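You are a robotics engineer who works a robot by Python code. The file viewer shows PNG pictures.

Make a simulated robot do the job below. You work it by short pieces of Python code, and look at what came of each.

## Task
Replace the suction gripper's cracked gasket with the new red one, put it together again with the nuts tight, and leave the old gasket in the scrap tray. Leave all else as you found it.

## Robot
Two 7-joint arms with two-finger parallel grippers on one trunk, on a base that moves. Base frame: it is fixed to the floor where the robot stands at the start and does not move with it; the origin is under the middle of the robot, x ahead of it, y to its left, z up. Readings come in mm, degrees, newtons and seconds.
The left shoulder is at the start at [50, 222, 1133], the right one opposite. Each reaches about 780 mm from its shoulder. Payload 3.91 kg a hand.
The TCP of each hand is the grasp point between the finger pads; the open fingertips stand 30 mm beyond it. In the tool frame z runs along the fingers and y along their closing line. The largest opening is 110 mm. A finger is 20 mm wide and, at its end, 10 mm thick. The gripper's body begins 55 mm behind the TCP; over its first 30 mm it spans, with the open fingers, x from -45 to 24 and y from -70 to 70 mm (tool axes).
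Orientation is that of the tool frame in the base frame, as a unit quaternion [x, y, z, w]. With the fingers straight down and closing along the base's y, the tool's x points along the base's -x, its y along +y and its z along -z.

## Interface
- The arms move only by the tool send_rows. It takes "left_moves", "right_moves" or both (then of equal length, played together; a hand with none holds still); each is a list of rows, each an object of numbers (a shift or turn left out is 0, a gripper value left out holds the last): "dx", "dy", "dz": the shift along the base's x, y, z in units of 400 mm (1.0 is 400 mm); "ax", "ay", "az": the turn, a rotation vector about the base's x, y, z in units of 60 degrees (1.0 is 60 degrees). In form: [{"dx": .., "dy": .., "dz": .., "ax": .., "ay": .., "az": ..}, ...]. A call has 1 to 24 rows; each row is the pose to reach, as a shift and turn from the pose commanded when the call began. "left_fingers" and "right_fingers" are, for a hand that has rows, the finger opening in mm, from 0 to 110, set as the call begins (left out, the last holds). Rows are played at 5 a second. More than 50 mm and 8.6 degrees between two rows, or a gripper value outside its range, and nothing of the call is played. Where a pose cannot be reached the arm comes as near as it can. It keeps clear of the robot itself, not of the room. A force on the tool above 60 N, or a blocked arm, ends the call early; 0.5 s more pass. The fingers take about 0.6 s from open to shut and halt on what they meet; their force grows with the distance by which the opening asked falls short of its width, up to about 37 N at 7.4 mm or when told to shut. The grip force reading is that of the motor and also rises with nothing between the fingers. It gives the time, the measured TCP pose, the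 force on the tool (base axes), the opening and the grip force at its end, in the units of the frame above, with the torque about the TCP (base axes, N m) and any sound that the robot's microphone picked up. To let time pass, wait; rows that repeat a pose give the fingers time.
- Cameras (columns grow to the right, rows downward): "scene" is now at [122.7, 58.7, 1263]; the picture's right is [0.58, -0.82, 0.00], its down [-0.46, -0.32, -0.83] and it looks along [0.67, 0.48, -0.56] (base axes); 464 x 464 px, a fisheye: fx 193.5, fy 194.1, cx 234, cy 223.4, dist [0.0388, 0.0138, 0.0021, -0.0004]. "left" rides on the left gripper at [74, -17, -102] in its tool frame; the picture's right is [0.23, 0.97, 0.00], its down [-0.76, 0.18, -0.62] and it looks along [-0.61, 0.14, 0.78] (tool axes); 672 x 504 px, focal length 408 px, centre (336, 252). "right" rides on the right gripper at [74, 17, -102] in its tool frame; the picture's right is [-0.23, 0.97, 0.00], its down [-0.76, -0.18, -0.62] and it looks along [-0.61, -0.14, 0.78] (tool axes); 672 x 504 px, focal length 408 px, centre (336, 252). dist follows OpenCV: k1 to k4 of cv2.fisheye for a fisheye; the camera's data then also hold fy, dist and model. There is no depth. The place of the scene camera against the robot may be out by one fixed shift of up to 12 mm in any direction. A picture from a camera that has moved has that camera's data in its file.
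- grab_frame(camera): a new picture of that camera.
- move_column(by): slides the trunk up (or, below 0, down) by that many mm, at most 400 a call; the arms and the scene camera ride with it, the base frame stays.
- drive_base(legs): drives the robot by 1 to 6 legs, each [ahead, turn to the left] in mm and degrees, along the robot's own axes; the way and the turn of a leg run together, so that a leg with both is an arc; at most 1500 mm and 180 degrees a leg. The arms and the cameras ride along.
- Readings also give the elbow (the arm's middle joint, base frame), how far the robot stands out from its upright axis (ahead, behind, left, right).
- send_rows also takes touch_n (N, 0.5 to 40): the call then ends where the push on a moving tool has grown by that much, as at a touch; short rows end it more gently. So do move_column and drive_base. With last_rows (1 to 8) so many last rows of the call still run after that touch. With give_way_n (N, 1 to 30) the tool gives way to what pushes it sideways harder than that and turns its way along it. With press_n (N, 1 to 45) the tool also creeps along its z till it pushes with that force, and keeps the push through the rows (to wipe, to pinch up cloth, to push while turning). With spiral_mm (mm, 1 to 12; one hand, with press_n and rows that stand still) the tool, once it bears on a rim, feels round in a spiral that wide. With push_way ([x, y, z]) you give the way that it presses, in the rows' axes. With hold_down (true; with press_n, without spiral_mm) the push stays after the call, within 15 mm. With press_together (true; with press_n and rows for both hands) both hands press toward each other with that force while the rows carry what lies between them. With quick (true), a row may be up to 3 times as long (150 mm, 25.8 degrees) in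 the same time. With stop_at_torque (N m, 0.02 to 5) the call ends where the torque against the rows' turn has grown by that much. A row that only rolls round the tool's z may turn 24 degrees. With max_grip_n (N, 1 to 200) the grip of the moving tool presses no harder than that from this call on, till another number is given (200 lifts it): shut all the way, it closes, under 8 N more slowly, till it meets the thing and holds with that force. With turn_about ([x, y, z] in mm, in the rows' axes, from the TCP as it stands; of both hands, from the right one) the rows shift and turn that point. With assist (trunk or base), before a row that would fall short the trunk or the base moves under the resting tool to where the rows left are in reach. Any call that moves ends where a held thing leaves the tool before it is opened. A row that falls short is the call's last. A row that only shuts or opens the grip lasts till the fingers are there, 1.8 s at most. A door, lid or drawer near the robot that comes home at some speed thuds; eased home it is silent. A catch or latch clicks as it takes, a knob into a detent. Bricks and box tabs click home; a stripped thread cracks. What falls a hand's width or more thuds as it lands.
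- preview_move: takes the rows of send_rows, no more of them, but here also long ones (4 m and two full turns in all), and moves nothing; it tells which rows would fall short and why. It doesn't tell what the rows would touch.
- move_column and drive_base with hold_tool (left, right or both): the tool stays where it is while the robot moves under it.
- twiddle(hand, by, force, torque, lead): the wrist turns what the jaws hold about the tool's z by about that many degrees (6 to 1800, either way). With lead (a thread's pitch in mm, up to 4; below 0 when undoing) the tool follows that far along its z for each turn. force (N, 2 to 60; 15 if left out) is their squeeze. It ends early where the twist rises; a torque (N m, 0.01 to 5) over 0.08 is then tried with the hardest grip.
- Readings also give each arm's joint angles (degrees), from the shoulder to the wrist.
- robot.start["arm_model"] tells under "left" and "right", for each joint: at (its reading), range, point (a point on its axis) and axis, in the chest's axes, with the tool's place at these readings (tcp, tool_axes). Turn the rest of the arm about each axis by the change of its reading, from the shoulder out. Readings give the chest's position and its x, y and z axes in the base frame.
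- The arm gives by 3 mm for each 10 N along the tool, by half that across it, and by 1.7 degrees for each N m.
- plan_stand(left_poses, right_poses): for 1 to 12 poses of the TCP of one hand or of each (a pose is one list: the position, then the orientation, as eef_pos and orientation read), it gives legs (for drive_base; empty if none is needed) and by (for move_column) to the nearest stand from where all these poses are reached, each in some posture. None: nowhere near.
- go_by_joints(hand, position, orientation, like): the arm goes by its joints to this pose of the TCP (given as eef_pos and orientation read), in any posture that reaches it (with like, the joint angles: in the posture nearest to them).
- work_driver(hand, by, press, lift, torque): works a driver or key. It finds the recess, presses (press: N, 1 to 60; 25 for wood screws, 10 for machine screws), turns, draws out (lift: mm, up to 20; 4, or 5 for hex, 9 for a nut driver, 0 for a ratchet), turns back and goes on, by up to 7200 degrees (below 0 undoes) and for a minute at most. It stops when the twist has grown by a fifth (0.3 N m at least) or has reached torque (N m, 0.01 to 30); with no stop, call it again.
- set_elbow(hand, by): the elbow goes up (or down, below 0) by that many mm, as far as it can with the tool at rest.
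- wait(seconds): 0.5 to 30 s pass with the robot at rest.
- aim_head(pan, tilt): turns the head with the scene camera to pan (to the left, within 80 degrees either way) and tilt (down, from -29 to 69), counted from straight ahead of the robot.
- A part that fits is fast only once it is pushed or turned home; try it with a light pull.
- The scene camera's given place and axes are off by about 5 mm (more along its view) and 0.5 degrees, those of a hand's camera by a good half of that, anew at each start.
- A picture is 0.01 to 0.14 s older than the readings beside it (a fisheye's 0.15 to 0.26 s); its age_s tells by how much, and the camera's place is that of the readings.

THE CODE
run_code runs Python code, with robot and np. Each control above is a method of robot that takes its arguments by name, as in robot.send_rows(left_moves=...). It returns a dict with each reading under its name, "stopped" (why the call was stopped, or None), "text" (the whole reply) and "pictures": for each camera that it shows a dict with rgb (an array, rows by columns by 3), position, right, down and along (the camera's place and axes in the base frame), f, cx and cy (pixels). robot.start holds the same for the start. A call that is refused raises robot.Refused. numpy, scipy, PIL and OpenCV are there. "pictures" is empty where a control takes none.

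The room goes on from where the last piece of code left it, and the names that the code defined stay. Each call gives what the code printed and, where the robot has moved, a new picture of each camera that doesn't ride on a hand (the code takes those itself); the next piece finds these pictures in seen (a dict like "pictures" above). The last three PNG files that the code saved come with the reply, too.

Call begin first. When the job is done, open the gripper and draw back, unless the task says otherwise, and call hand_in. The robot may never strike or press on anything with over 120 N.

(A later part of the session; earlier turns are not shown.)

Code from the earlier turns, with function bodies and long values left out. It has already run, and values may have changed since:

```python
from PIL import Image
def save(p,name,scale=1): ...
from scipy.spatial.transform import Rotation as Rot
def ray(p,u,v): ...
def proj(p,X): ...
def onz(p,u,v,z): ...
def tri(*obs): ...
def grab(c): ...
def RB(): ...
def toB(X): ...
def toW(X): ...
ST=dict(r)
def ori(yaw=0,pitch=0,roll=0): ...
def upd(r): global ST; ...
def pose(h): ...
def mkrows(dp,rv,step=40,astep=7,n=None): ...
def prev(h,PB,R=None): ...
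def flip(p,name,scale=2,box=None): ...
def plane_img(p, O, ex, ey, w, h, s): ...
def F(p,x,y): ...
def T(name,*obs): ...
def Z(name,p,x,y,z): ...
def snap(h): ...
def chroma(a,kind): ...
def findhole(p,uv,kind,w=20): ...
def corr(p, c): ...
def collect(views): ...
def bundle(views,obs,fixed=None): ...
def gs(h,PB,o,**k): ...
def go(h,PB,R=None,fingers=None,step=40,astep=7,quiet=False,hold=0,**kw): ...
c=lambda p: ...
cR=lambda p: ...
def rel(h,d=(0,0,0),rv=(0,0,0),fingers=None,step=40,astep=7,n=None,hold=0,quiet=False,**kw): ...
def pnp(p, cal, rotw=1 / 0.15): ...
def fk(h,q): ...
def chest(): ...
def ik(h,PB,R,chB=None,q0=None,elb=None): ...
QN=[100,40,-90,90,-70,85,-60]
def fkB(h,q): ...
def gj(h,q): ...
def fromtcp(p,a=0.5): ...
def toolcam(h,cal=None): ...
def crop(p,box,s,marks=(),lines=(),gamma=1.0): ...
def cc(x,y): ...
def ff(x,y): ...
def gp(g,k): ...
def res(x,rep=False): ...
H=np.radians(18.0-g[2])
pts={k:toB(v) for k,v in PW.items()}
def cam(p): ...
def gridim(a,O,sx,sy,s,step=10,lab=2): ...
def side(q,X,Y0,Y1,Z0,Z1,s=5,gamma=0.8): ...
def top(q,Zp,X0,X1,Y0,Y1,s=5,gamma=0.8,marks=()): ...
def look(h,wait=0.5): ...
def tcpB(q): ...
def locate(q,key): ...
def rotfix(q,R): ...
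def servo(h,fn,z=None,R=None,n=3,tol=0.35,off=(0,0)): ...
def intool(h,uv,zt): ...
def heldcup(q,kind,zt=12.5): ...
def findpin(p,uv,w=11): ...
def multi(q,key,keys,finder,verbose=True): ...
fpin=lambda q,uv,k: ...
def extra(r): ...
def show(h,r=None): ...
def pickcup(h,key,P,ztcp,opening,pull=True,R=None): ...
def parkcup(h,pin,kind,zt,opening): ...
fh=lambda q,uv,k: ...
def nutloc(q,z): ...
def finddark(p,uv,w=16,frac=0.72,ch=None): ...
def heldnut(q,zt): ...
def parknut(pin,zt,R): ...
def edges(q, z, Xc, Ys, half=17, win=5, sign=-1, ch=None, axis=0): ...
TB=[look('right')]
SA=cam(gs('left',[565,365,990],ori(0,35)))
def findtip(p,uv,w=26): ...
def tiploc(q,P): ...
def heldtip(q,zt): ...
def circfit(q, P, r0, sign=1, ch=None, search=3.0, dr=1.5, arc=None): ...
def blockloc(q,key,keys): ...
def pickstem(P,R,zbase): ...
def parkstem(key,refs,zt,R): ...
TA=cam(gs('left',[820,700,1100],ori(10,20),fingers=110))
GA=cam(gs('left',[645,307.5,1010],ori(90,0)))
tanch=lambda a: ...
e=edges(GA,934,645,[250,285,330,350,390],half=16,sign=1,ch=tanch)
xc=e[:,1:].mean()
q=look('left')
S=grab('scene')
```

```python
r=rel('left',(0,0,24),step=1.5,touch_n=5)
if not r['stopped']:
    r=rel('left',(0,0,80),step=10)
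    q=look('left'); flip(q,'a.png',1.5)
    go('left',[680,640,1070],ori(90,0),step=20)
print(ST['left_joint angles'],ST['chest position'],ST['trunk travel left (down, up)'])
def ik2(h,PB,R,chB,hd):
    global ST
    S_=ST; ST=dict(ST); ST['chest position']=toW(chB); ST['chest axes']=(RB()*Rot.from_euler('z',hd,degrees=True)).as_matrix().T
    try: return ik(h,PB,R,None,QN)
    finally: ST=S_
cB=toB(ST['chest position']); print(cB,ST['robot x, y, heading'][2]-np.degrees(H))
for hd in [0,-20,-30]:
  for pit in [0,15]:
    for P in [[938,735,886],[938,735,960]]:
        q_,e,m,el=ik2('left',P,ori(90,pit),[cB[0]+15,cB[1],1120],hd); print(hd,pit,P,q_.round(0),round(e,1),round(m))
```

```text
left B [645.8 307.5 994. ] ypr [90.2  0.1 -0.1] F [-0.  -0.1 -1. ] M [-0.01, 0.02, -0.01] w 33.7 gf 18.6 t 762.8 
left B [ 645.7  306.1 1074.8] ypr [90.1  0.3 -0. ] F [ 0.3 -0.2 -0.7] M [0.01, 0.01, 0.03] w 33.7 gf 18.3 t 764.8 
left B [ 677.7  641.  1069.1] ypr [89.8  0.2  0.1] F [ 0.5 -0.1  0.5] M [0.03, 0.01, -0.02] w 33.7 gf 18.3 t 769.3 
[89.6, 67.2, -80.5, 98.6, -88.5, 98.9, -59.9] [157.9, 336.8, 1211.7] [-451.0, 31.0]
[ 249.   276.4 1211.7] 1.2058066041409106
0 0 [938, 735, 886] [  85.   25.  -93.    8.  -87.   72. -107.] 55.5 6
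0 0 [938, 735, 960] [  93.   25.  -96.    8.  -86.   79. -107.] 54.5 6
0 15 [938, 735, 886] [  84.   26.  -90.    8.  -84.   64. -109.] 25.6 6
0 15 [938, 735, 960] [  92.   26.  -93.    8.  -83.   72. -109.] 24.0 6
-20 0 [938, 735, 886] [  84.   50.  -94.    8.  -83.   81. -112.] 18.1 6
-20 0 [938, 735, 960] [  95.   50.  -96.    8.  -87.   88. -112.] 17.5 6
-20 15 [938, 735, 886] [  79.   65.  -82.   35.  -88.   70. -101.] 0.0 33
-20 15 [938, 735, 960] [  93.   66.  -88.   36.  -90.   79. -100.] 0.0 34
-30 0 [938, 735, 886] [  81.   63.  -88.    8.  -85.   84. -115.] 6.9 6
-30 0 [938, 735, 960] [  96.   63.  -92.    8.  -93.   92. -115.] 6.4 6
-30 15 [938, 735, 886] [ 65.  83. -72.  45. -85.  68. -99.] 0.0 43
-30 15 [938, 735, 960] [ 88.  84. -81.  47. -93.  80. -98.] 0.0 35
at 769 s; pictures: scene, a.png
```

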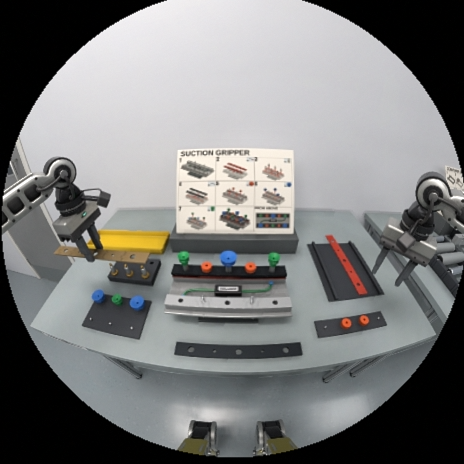

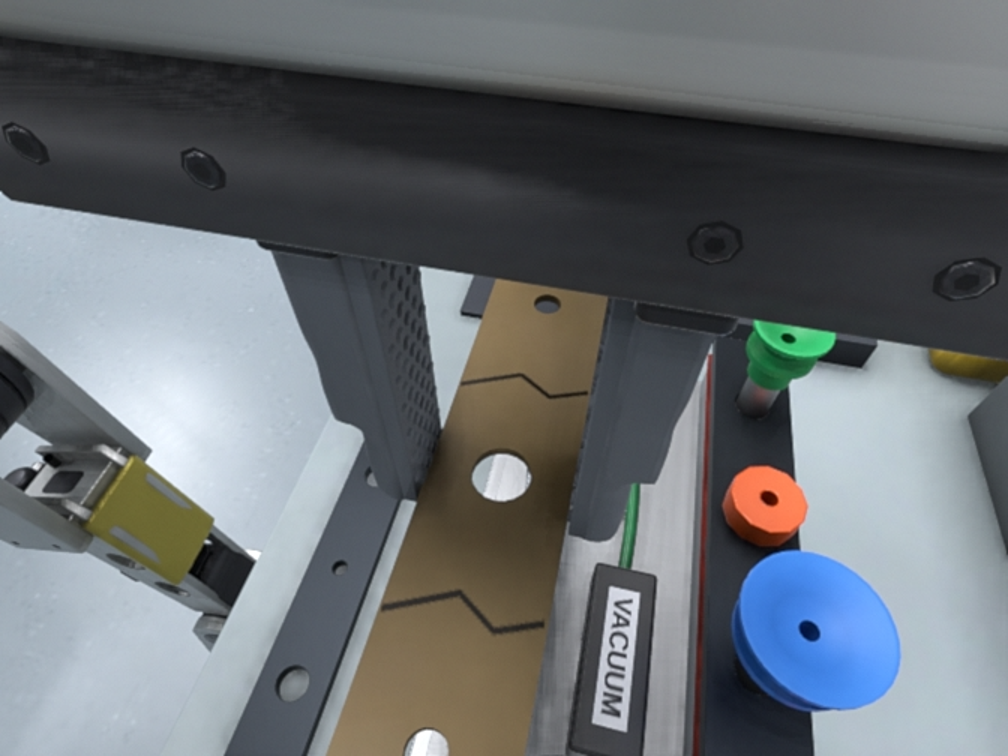

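```python
go('right',[600,-30,1140],ori(-45,0),quiet=True)
go('left',[740,700,1040],ori(90,0),step=20)
r=upd(robot.move_column(by=-90,hold_tool='left')); show('left'); extra(r)
r=upd(robot.drive_base(legs=[[18,0],[0,-25]],hold_tool='left')); show('left'); show('right'); extra(r)
print(toB(ST['chest position']),ST['left_joint angles'])
print(prev('left',[938,735,950],ori(90,10)))
print(prev('left',[938,735,886],ori(90,10)))
```

```text
left B [ 739.6  699.9 1039.3] ypr [90.2 -0.1  0.2] F [-0.1 -0.3  0. ] M [-0.01, -0.01, 0.0] w 33.7 gf 18.4 t 771.7 
left B [ 739.7  699.3 1039.6] ypr [90.2 -0.1  0.2] F [ 0.1 -0.9  0. ] M [-0.02, -0.01, -0.01] w 33.7 gf 18.7 t 773.8 
left B [ 741.4  699.2 1038.7] ypr [89.7 -0.   0.2] F [ 0.5 -0.4  0. ] M [0.0, 0.01, 0.01] w 33.7 gf 18.4 t 778.9 
right B [ 454.5 -148.6 1050.3] ypr [-70.1  -0.1  -0.2] F [ 0.8  0.6 -0.4] M [0.04, 0.02, 0.01] w 51.8 gf 0.1 t 778.9 
[ 267.5  276.3 1118. ] [100.0, 102.6, -76.4, 93.8, -90.7, 113.5, -75.6]
every row is in reach
every row is in reach
at 779 s; pictures: scene
```

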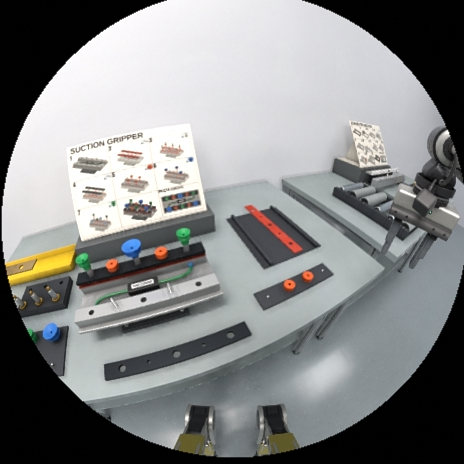

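```python
robot.aim_head(pan=55,tilt=30)
go('left',[800,730,1000],ori(90,10),step=15,quiet=True)
go('left',[936,740,965],ori(90,10),step=15)
q=look('left'); flip(q,'a.png',1.5)
top(q,877,850,1030,640,960,3).save('b.png')
S=grab('scene'); crop(S,(130,130,330,300),5).save('c.png')
print(ST['left_joint angles'],toB(ST['left_elbow']))
```

```text
left B [936.6 739.7 963.5] ypr [ 90.    0.3 -10.4] F [-0.2  0.6 -0.6] M [0.05, 0.03, 0.02] w 33.7 gf 17.6 t 784.8 
[92.1, 68.7, -82.7, 31.9, -94.9, 85.4, -103.2] [ 627.8  652.8 1126.9]
at 785 s; pictures: scene, a.png, b.png, c.png
```

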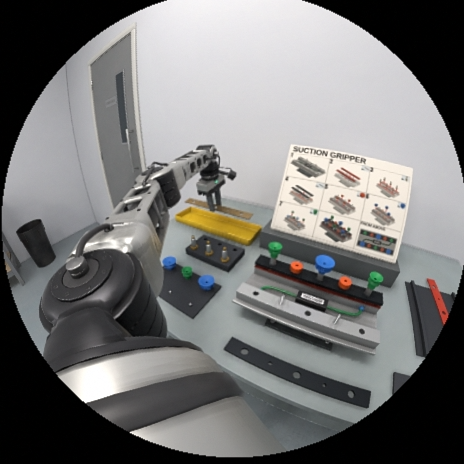

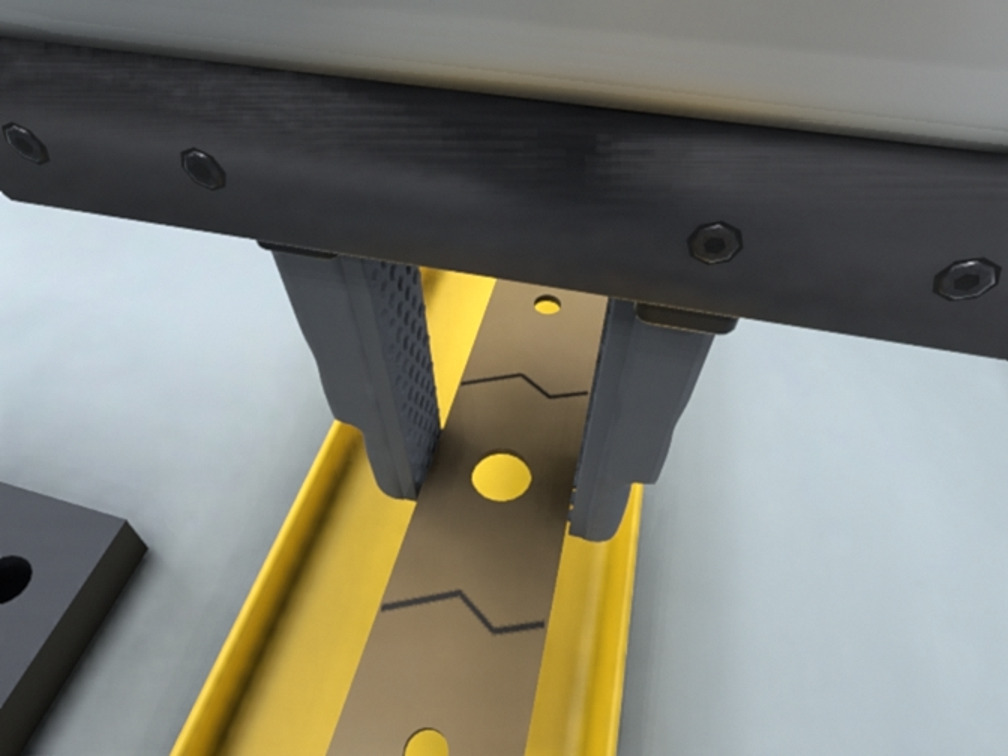

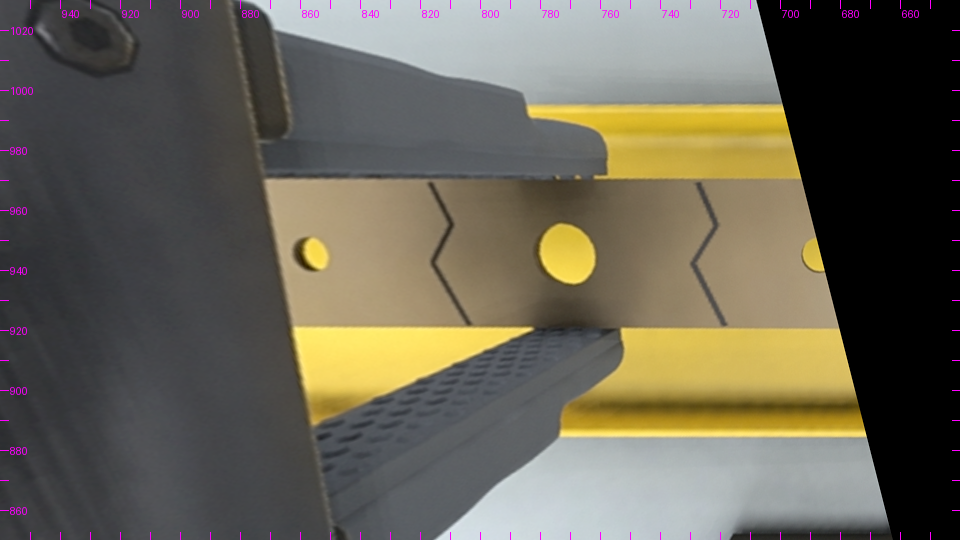

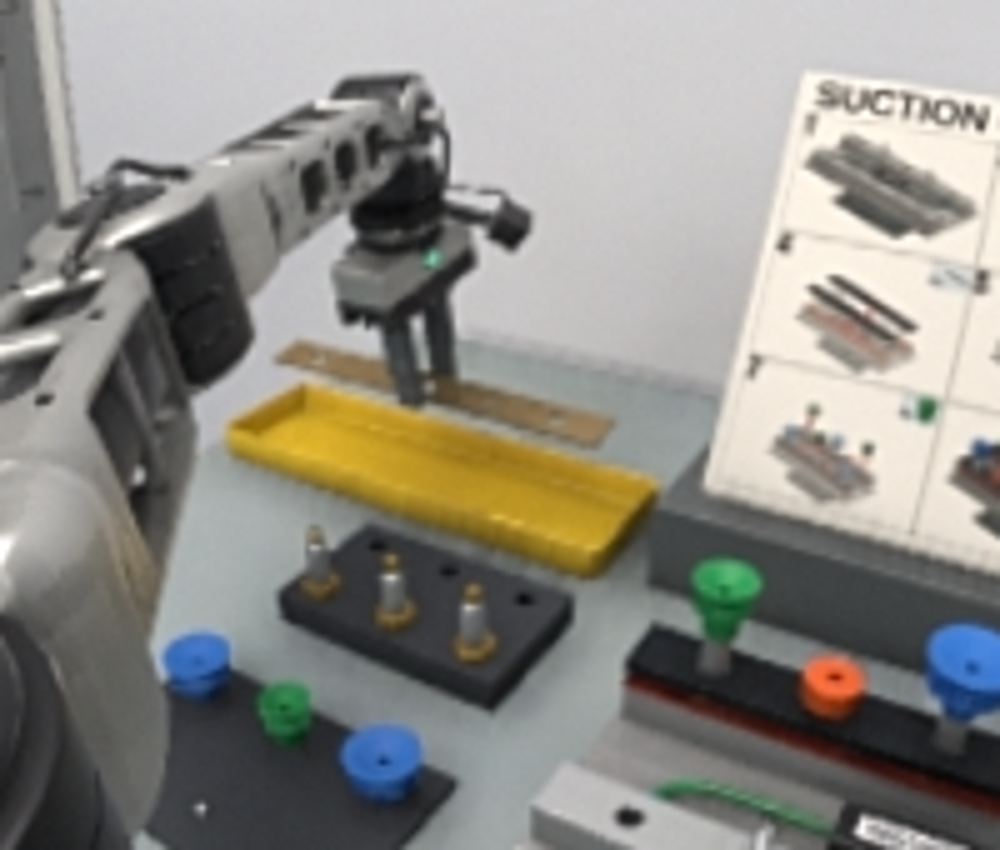

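```python
r=rel('left',(0,2,-60),step=6,touch_n=3.5)
if not r['stopped']: r=rel('left',(0,0,-24),step=1.5,touch_n=3)
q=look('left'); print(tcpB(q))
if tcpB(q)[2]<893:
    rel('left',(0,0,0.8),quiet=True)
    rel('left',fingers=48,hold=4)
    rel('left',(-6,0,70),step=8)
q=look('left'); flip(q,'a.png',1.5)
S=grab('scene'); crop(S,(130,130,330,300),5).save('c.png')
```

```text
left B [935.7 741.  904.5] ypr [ 90.    0.3 -10.4] F [-0.8 -0.4 -0.5] M [-0.02, -0.02, 0.0] w 33.7 gf 18.0 t 788.0 
left B [935.7 740.7 887.8] ypr [ 90.    0.3 -10.4] F [0.7 1.2 0.9] M [0.02, 0.0, -0.01] w 33.7 gf 18.5 t 791.1 STOP stopped in row 13 (left hand): the force on the tool changed by as much as was asked; the comma
[936.3 741.1 887.6]
left B [935.9 740.4 889.8] ypr [ 90.    0.3 -10.4] F [0.4 0.1 2. ] M [0.05, 0.03, 0.02] w 47.4 gf 0.0 t 793.3 
left B [930.5 740.1 959. ] ypr [ 90.    0.3 -10.4] F [-0.7  0.  -0.2] M [0.01, 0.02, 0.01] w 47.6 gf 0.1 t 795.5
at 796 s; pictures: scene, a.png, c.png
```

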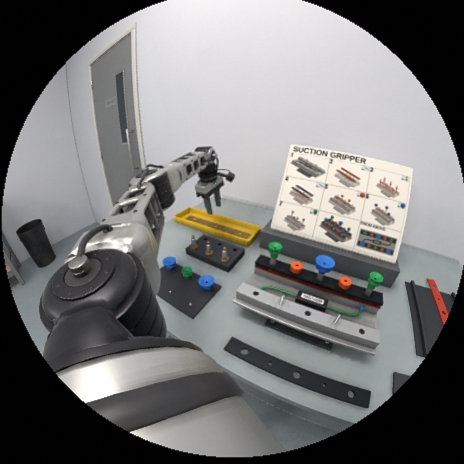

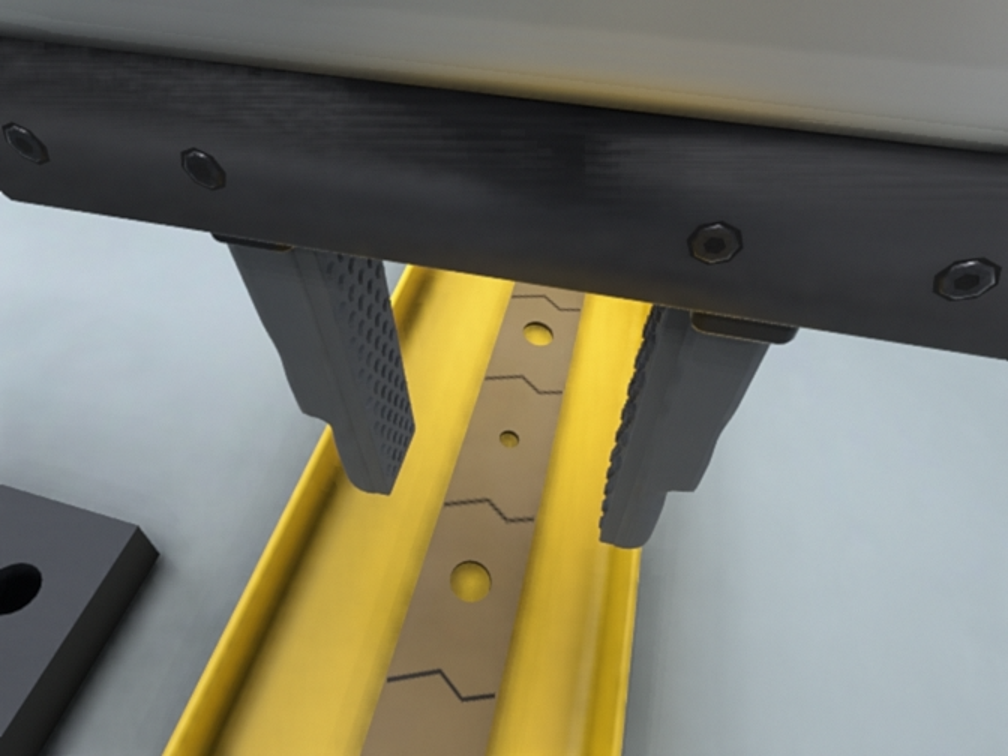

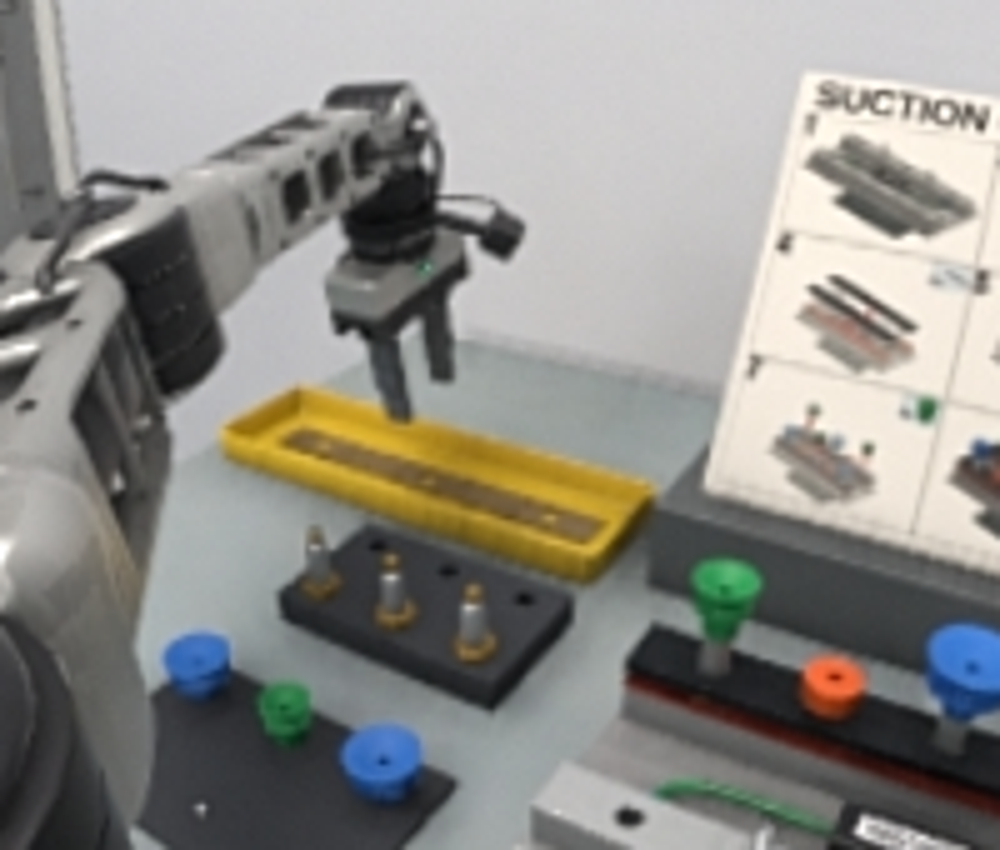

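```python
go('left',[800,640,1030],ori(90,5),step=20,quiet=True)
go('left',[720,560,1040],ori(60,0),step=20)
r=upd(robot.drive_base(legs=[[0,24]])); show('left'); show('right'); extra(r)
robot.aim_head(pan=0,tilt=35)
print(toB(ST['chest position']),ST['robot x, y, heading'][2]-np.degrees(H),ST['left_joint angles'],ST['right_joint angles'])
for P,y in [([700,-118,1020],-120),([846,-118,980],-170)]:
    print(prev('right',P,ori(y,0)))
```

```text
left B [ 720.1  561.4 1040.6] ypr [59.9 -0.1  0.1] F [-0.1  0.  -0.3] M [0.02, 0.0, -0.01] w 47.6 gf 0.1 t 799.8 
left B [ 567.5  718.6 1040. ] ypr [83.7  0.1  0.2] F [-0.9  0.9 -0.5] M [-0.03, -0.0, 0.0] w 47.6 gf 0.0 t 801.5 
right B [ 608.7  -37.3 1050.2] ypr [-46.4  -0.   -0.1] F [ 0.5 -0.9 -0.4] M [0.01, -0.04, -0.01] w 51.8 gf 0.0 t 801.5 
[ 267.6  276.1 1118. ] -0.19419339585909157 [93.1, 95.3, -70.4, 114.3, -80.4, 110.7, -75.3] [96.1, 73.4, -71.3, 119.5, -75.8, 110.4, -84.8]
every row is in reach
every row is in reach
at 803 s; pictures: scene
```

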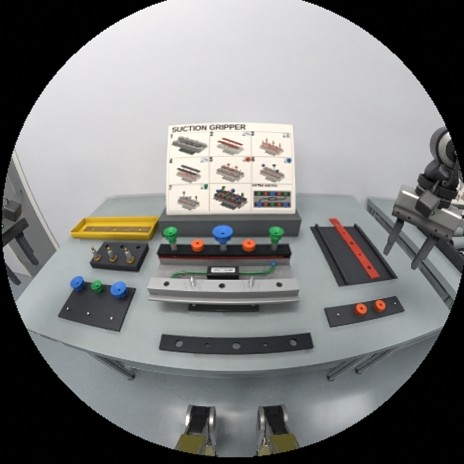

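```python
go('right',[720,-115,1020],ori(-120,0),quiet=True,fingers=56)
go('right',[848,-116,975],ori(-177,0),step=20)
q=look('right'); flip(q,'a.png'); print(ST['right_joint angles'],tcpB(q))
redch=lambda a:a[...,0]-a[...,1]
def gasketline(q,z,Xs,Y0=-116,sl=0.05,X0=850):
    e=np.array([edges(q,z,Y0+sl*(X-X0),[X],half=17,win=6,sign=1,ch=redch,axis=1)[0] for X in Xs])
    c_=e[:,1:].mean(1); w=e[:,2]-e[:,1]; k=np.polyfit(e[:,0]-X0,c_,1)
    print('widths',w.round(1),'fit',np.degrees(np.arctan(k[0])).round(2),k[1].round(2),(c_-np.polyval(k,e[:,0]-X0)).round(1))
    return k
k=gasketline(q,856,[750,770,810,830,870,885])
for X,r0 in [(735,6),(792,3.7),(850,6)]: print(circfit(q,[X,k[1]+k[0]*(X-850),856],r0,ch=lambda a:a[...,0],search=5))
```

```text
right B [ 849.3 -118.5  973.2] ypr [-177.1   -0.2   -0. ] F [-0.9 -0.  -0.3] M [-0.05, -0.03, 0.03] w 55.7 gf 0.1 t 808.0 
[91.0, 37.8, -79.4, 41.4, -97.9, 98.0, 0.0] [ 849.4 -119.2  974.2]
widths [34.6 34.6 34.5 34.5 34.5 34.5] fit 2.4 -116.93 [ 0. -0. -0.  0.  0. -0.]
(array([ 736.9, -121.6,  856. ]), np.float64(6.280824254326772), np.float64(0.6907308327931163))
(array([ 794.2, -119.2,  856. ]), np.float64(3.423231393557474), np.float64(0.7606881815365212))
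(array([ 851.6, -116.8,  856. ]), np.float64(6.565097541268361), np.float64(0.8099055769383333))
at 809 s; pictures: scene, a.png
```

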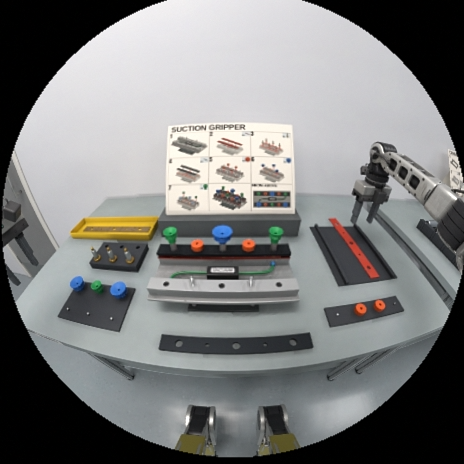

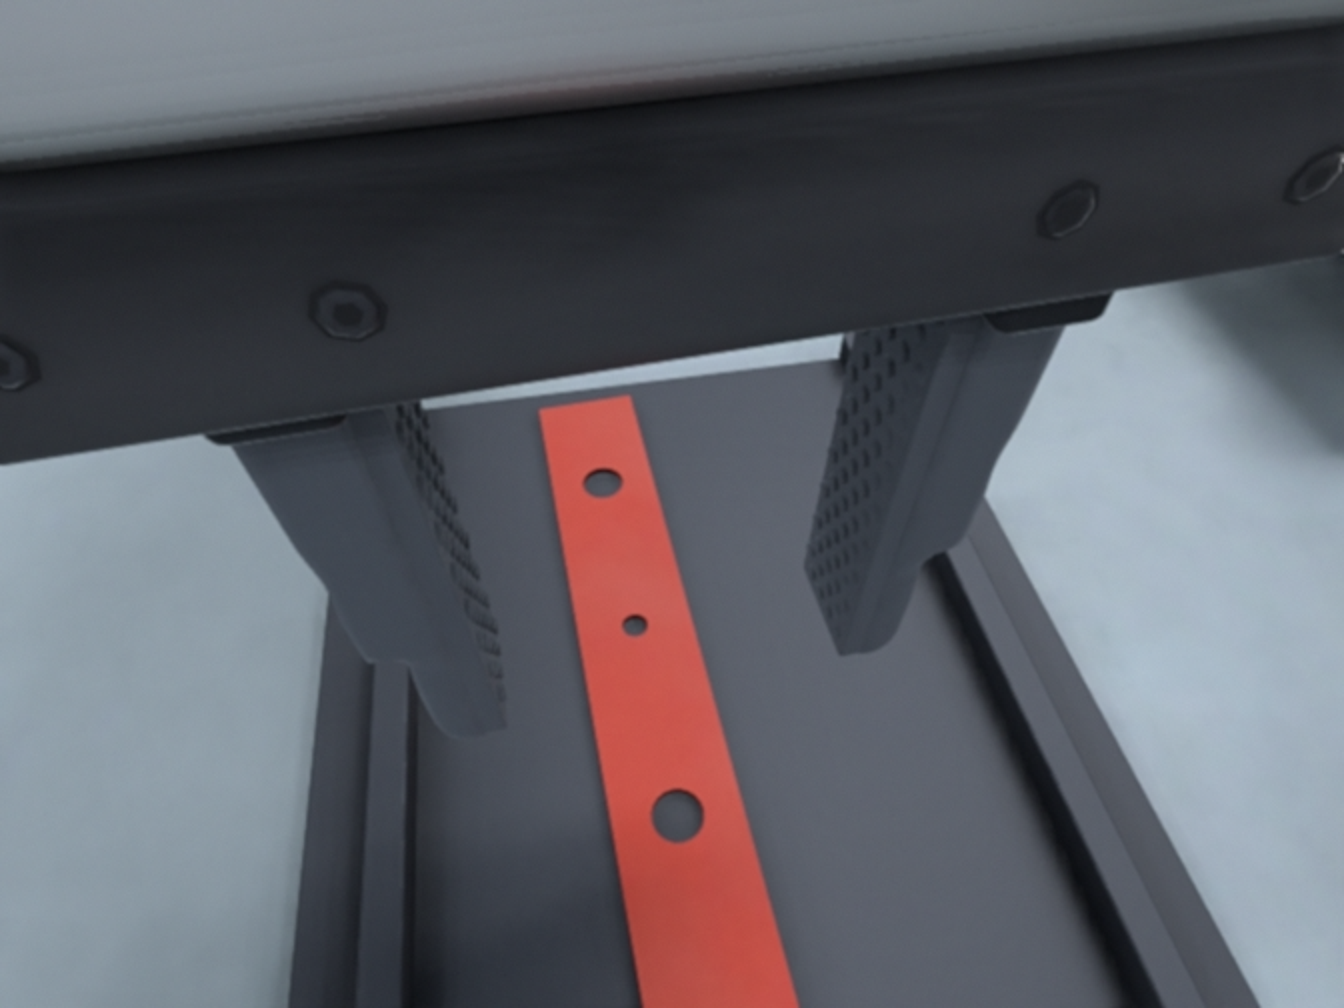

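```python
RG=ori(-177.6,0)
t=tcpB(q)
r=rel('right',(851.6-t[0],-116.8-t[1],895-t[2]),rotfix(q,RG),step=10,fingers=48,touch_n=5)
gc=lambda q:circfit(q,[851.6,-116.8,856],6.5,ch=lambda a:a[...,0],search=4)[0]
q,d=servo('right',gc,R=RG,n=2,tol=0.6)
k=gasketline(q,856,[800,815,825,875,890,900])
r=rel('right',(0,0,-16),step=1,touch_n=2.5)
q=look('right'); show('right'); print(tcpB(q),gc(q)); flip(q,'a.png',1.5)
```

```text
right B [ 851.2 -116.3  894.8] ypr [-177.6    0.3    0.1] F [-0.3  0.2 -0.8] M [-0.02, -0.02, 0.01] w 47.7 gf 0.1 t 812.1 
 servo target [ 850.8 -116.4  856. ] tcp [ 851.5 -115.9  895.4] d [-0.73, -0.49, 0.0] rv [-0.05, 0.39, -0.05]
 servo target [ 851.6 -116.3  856. ] tcp [ 851.2 -117.   894.8] d [0.41, 0.63, 0.0] rv [-0.1, -0.13, 0.03]
 servo target [ 851.7 -116.4  856. ] tcp [ 851.4 -116.9  895. ] d [0.26, 0.49, 0.0] rv [-0.1, -0.12, -0.03]
widths [34.5 34.4 34.5 34.5 34.5 34.4] fit 2.43 -116.44 [ 0. -0.  0. -0. -0.  0.]
right B [ 850.6 -117.   884.1] ypr [-177.6   -0.1   -0. ] F [0.3 0.7 0.1] M [-0.01, -0.02, -0.01] w 47.7 gf 0.0 t 817.7 STOP stopped in row 14 (right hand): the force on the tool changed by as much as was asked; the comm
right B [ 850.6 -117.   884.1] ypr [-177.6   -0.2   -0.2] F [-0.3  0.2  0.3] M [0.0, -0.02, 0.0] w 47.7 gf 0.0 t 818.2 
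[ 850.9 -116.7  884.5] [ 851.2 -116.6  856. ]
at 818 s; pictures: scene, a.png
```

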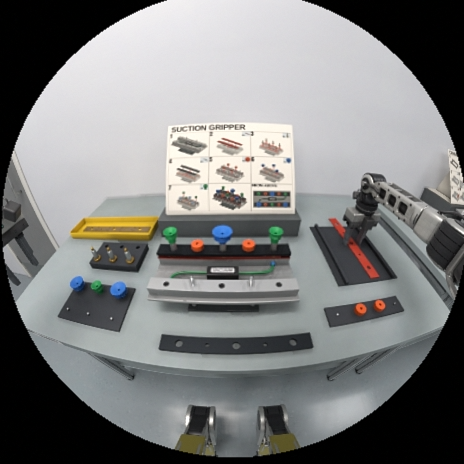

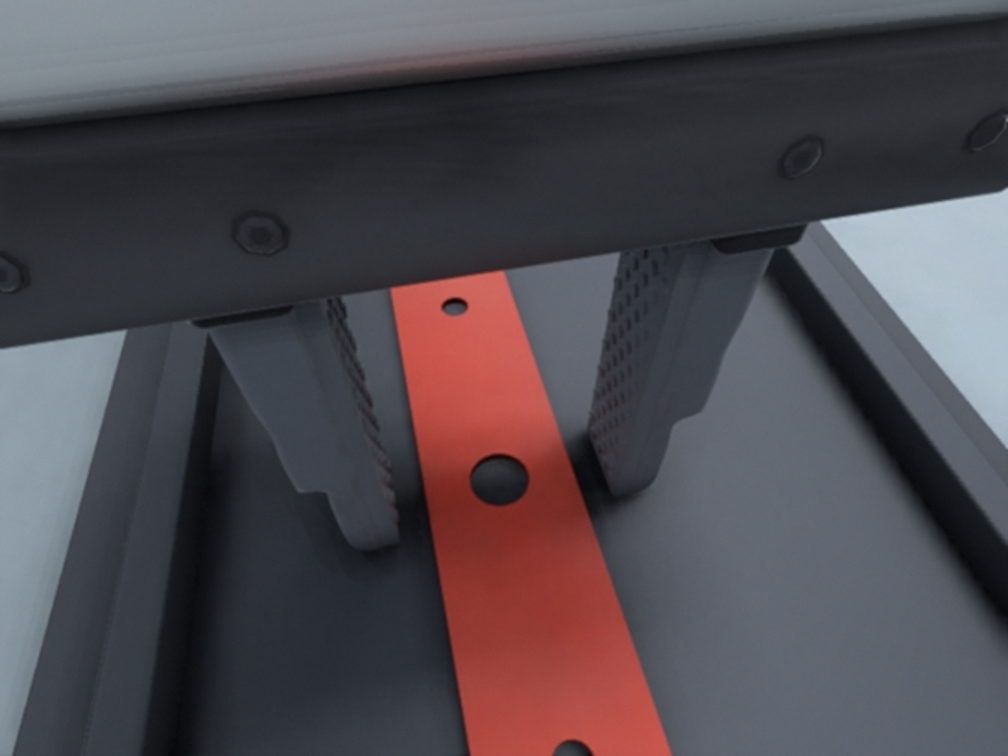

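```python
r=rel('right',(0,0,-0.7),hold=4)
r=rel('right',fingers=0,hold=6,max_grip_n=22)
q=look('right'); show('right')
r=rel('right',(0,0,6),step=1,hold=3)
r=rel('right',(0,0,25),step=4,hold=3)
q=look('right'); flip(q,'a.png',1.5)
def toolimg(q):
    tc=toolcam(q['hand']); t=dict(tc); t['rgb']=q['rgb']
    for k_ in ('position','right','down','along'): t[k_]=toW(tc[k_])
    return t
def heldstrip(q,zt,holes,ch,sign=1):
    t=toolimg(q); return [circfit(t,[x,0,zt],r0,ch=ch,sign=sign,dr=0.6) for x,r0 in holes]
gch=lambda a:np.maximum(a[...,0]-a[...,1],0)
for o in heldstrip(q,27.3,[(-57.5,3.7),(0,6.5),(57.5,3.7)],gch): print(o)
```

```text
right B [ 850.5 -117.   884.1] ypr [-177.7   -0.1   -0. ] F [-0.4 -0.4  2. ] M [-0.03, -0.02, 0.0] w 47.7 gf 0.1 t 819.3 
right B [ 850.4 -117.   884.1] ypr [-177.7   -0.1   -0. ] F [ 0.4 -0.2  2.4] M [0.01, 0.02, 0.0] w 33.2 gf 21.7 t 821.5 
right B [ 850.4 -117.   884.1] ypr [-177.7   -0.1   -0. ] F [ 0.4 -0.3  2.7] M [0.02, 0.03, -0.01] w 33.2 gf 21.9 t 822.0 
right B [ 852.2 -114.9  889.4] ypr [-177.7   -0.1   -0. ] F [-0.1 -0.3 -0.3] M [-0.02, -0.01, 0.03] w 33.2 gf 21.9 t 823.9 
right B [ 850.2 -116.4  916.1] ypr [-177.7   -0.1   -0. ] F [ 0.3  0.2 -0.6] M [-0.02, -0.03, -0.02] w 33.2 gf 22.4 t 826.0 
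(array([-55.3,  -0. ,  27.3]), np.float64(2.410382725108225), np.float64(1.0149806950380806))
(array([ 1.8, -0.1, 27.3]), np.float64(5.956418279610357), np.float64(1.1311340199701065))
(array([57. , -0.2, 27.3]), np.float64(2.5672027303709077), np.float64(0.6535146079209215))
at 827 s; pictures: scene, a.png
```

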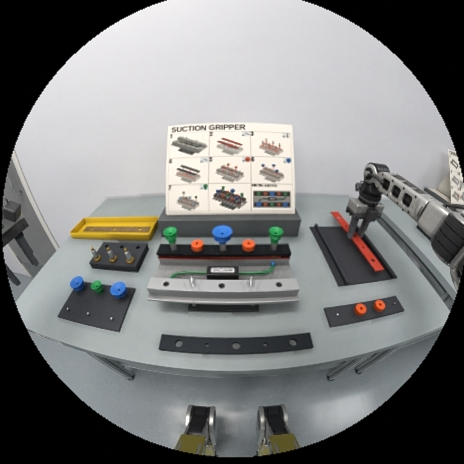

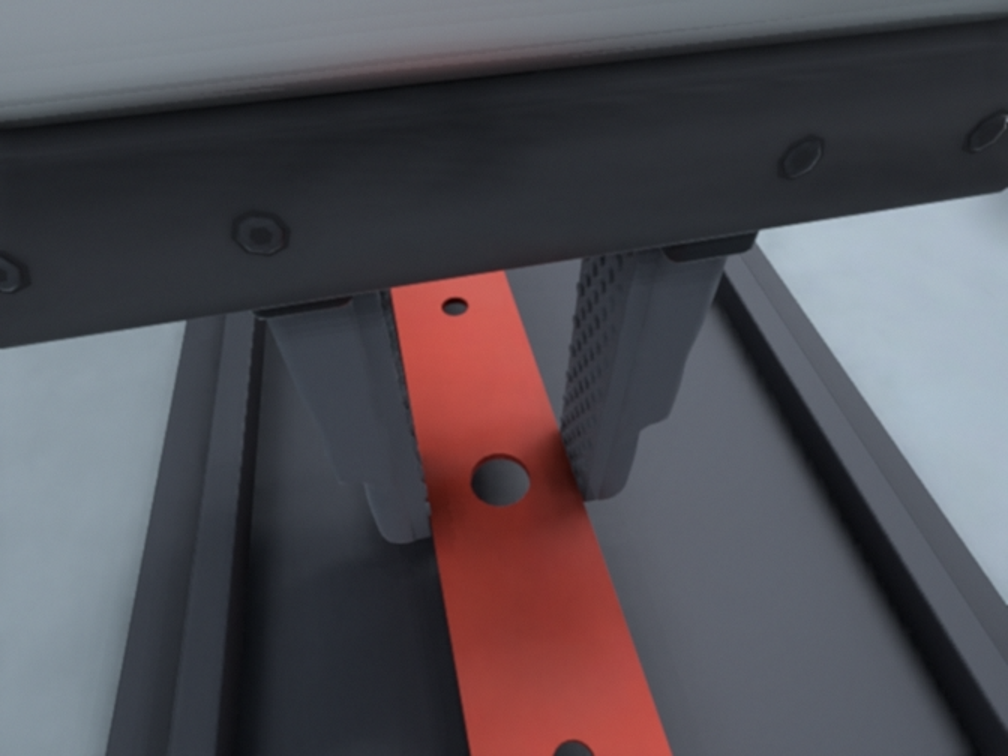

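```python
go('right',[800,-110,1000],RG,step=15,quiet=True)
r=upd(robot.move_column(by=70)); show('right'); extra(r)
go('right',[710,-40,1075],ori(-135,0),step=15,astep=5,quiet=True)
go('right',[660,100,1075],ori(-90,0),step=20,astep=5,quiet=True)
go('right',[645,307.5,1075],ori(-90,0),step=20,quiet=True)
go('right',[645,307.5,1030],ori(-90,0),step=15)
q=look('right'); flip(q,'a.png',2)
t=toolimg(q)
top(t,27.3,-70,70,-30,30,8,0.8,marks=[(-57.5,0,3.6),(0,0,6.5),(57.5,0,3.6)]).save('b.png')
print(ST['right_joint angles'])
```

```text
right B [ 802.  -108.4 1067.1] ypr [-177.7   -0.1   -0. ] F [-0.1  0.6 -0.5] M [-0.03, -0.02, 0.02] w 33.2 gf 22.1 t 829.8 
right B [ 645.7  306.7 1030.6] ypr [-90.   0.   0.] F [-0.7  0.1 -0.5] M [-0.01, 0.03, 0.01] w 33.2 gf 21.9 t 838.1 
[90.8, 9.9, -84.0, 97.4, -88.4, 96.0, -2.6]
at 839 s; pictures: scene, a.png, b.png
```

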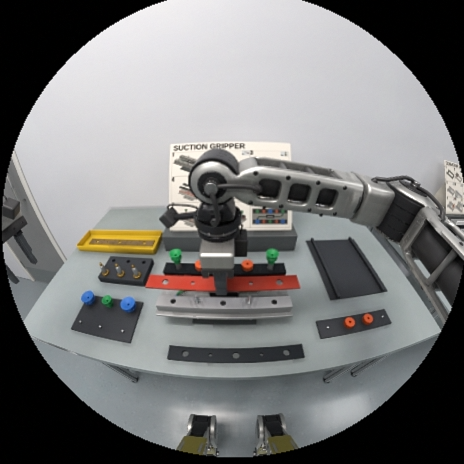

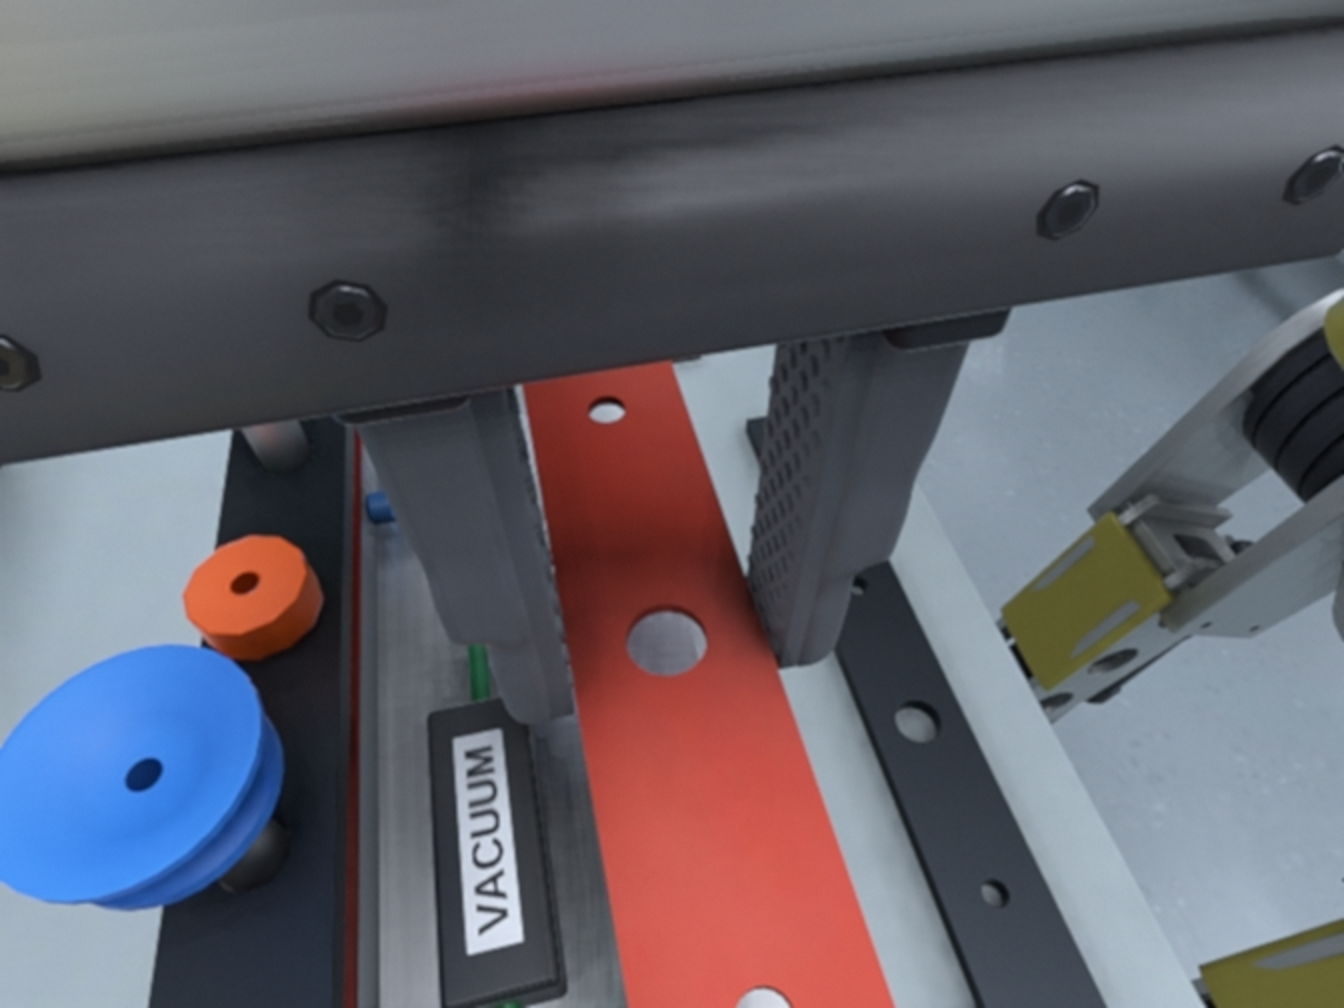

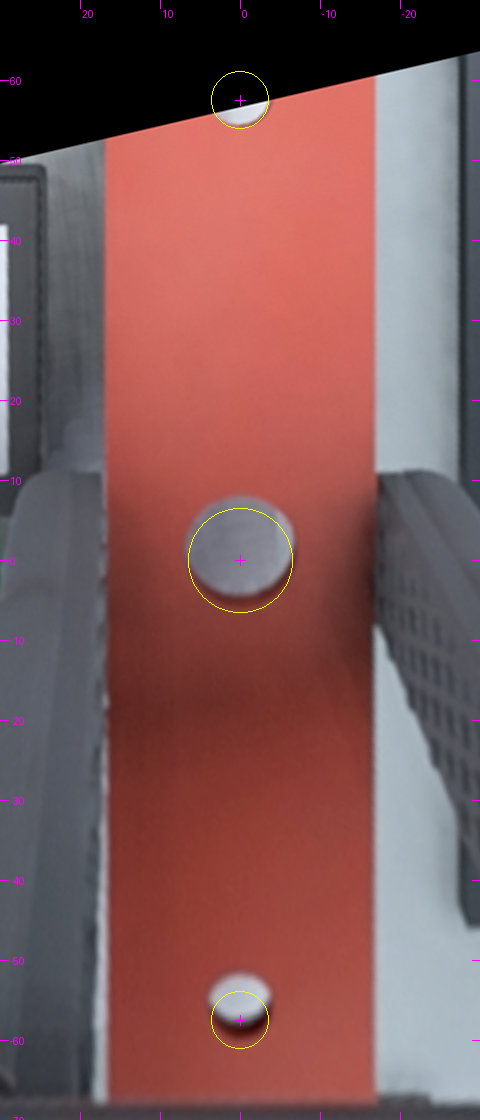

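```python
REAR=['nutRb','cupMb','nutLb','cupLb','cupRb']
pts['railM']=np.array([645,307.5,934.])
ra=lambda q:multi(q,'railM',REAR,fh)
print('teach',[ (ra(t_)-tcpB(t_)) for t_ in TB[3:]])
print(ra(q),tcpB(q))
r=rel('right',(0,0,993-tcpB(q)[2]),step=5,touch_n=3)
q,d=servo('right',ra,R=ori(-90,0),off=(0,-0.5),n=2,tol=0.5)
flip(q,'a.png',2)
for P,o in [([540,470,1010],ori(-25,45)),([535,480,1000],ori(-35,50))]: print(prev('left',P,o))
```

```text
[]
Traceback (most recent call last):
  File "code71", line 5, in <module>
    print('teach',[ (ra(t_)-tcpB(t_)) for t_ in TB[3:]])
                     ~~~~~~^~~~~~~~~
TypeError: unsupported operand type(s) for -: 'NoneType' and 'float'
at 839 s; pictures: none, as the robot has not moved
```

```python
for t_ in TB[4:]:
    a_=ra(t_); print('teach',None if a_ is None else a_-tcpB(t_))
print(ra(q),tcpB(q))
a_=ra(q)
r=rel('right',(a_[0]-tcpB(q)[0],a_[1]-0.5-tcpB(q)[1],995-tcpB(q)[2]),step=5,touch_n=3)
q=look('right'); print(ra(q),tcpB(q))
flip(q,'a.png',2)
for P,o in [([540,470,1010],ori(-25,45)),([535,480,1000],ori(-35,50))]: print(prev('left',P,o))
```

```text
[('nutRb', [0.5, -1.8])]
teach [ -0.2  -2.3 -61.6]
    [('nutRb', [0.6, -0.1]), ('cupMb', [0.6, 0.2])]
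teach [ -0.9  -1.4 -77. ]
    [('nutRb', [1.1, -1.1]), ('cupMb', [1.2, -0.5])]
teach [  0.4  -1.9 -98.1]
    [('nutRb', [0.1, -0.3]), ('cupMb', [0.1, 0.1])]
[645.1 307.4 934. ] [ 645.8  307.2 1030.5]
    [('nutRb', [0.1, -0.3]), ('cupMb', [0.1, 0.1])]
right B [642.7 306.  994.7] ypr [-90.   0.   0.] F [ 0.  -0.2 -0.1] M [0.0, 0.0, -0.03] w 33.2 gf 22.1 t 840.7 
    [('nutRb', [-0.7, -1.2])]
[644.3 306.3 934. ] [643.6 305.5 995.1]
left hand would fall short: row 4, 5, 6, 7, 8 (row 4: joint 4 at its end (1 is at the shoulder); short by 33.0 mm and 14.0 degrees; the last pose is in reach with the trunk moved by -250.0 mm; with assist the robot looks for a place from which the rows are in reach)
left hand would fall short: row 3, 4, 5, 6, 7, 8 (row 3: joint 4 at its end (1 is at the shoulder); short by 7.0 mm and 3.0 degrees; the last pose is in reach with the trunk moved by -300.0 mm; with assist the robot looks for a place from which the rows are in reach)
at 841 s; pictures: scene, a.png
```

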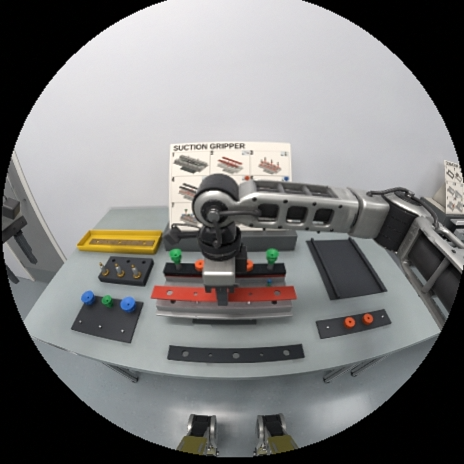

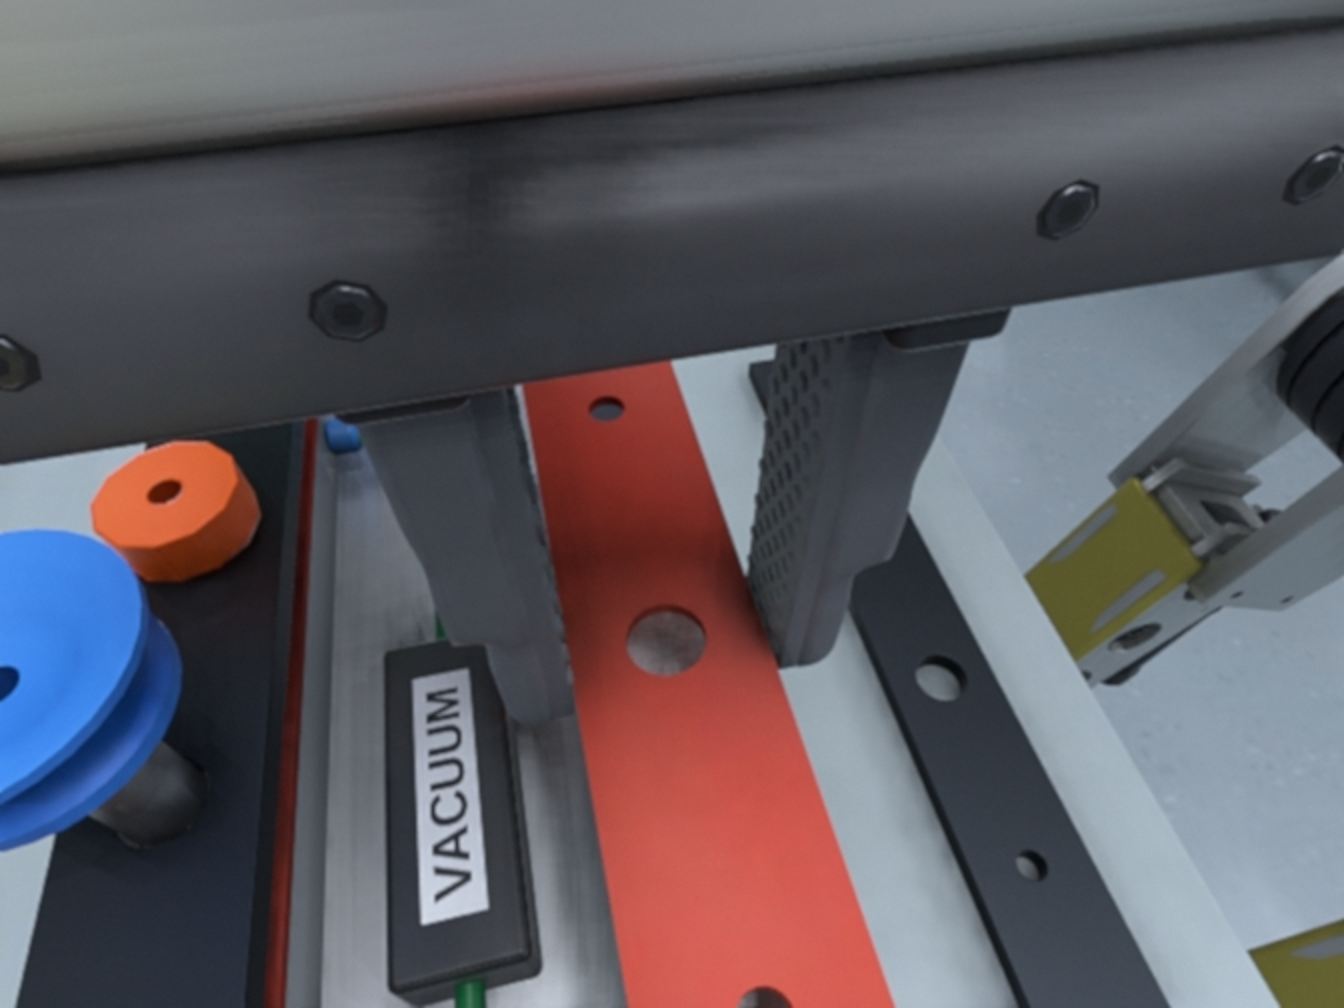

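```python
r=rel('right',(0.7,0,-5),step=1,touch_n=2.5,hold=1)
q=look('right'); print(ra(q),tcpB(q))
def holesview(q,name):
    a=crop(q,(345,280,395,320),12,gamma=0.8); b=crop(q,(265,0,315,40),12,gamma=0.8)
    Image.fromarray(np.hstack([np.array(a),np.array(b)])[::-1,::-1]).save(name)
holesview(q,'a.png')
```

```text
right B [643.2 305.3 990.9] ypr [-90.   0.   0.] F [ 0.7 -0.5 -1. ] M [-0.01, -0.02, 0.01] w 33.2 gf 21.7 t 842.8 
    [('nutRb', [0.2, -1.8])]
[645.2 305.7 934. ] [644.1 305.3 990.9]
at 843 s; pictures: scene, a.png
```

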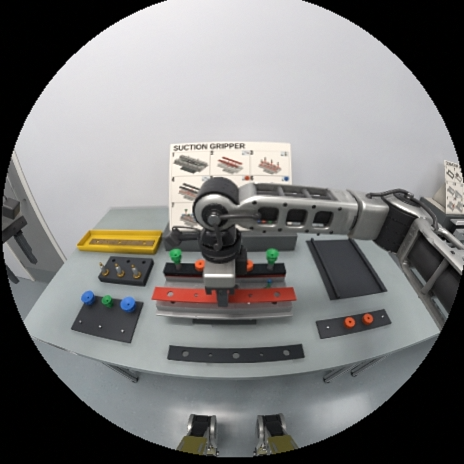

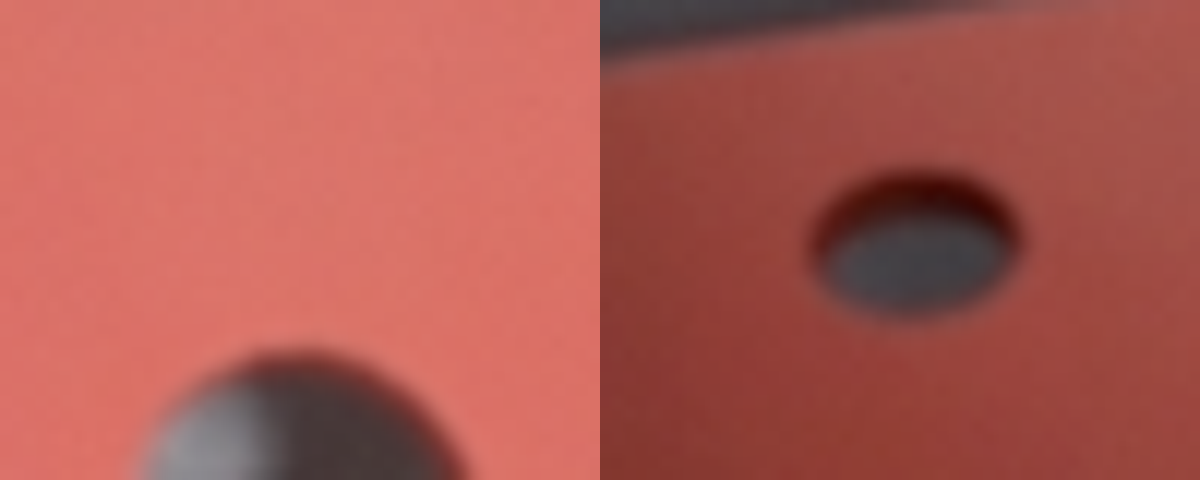

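```python
r=rel('right',(1.6,0,0),hold=2)
q=look('right'); print(ra(q),tcpB(q))
holesview(q,'a.png')
t=toolimg(q); top(t,28.3,48,66,-9,9,30,0.8,marks=[(58,0,3.7)]).save('b.png')
```

```text
right B [647.  306.7 989.8] ypr [-90.   0.   0.] F [-0.2 -0.2 -0.2] M [-0.02, -0.0, -0.05] w 33.2 gf 21.7 t 844.0 
    [('nutRb', [0.7, -0.4])]
[645.7 307.1 934. ] [647.2 305.9 990. ]
at 845 s; pictures: scene, a.png, b.png
```

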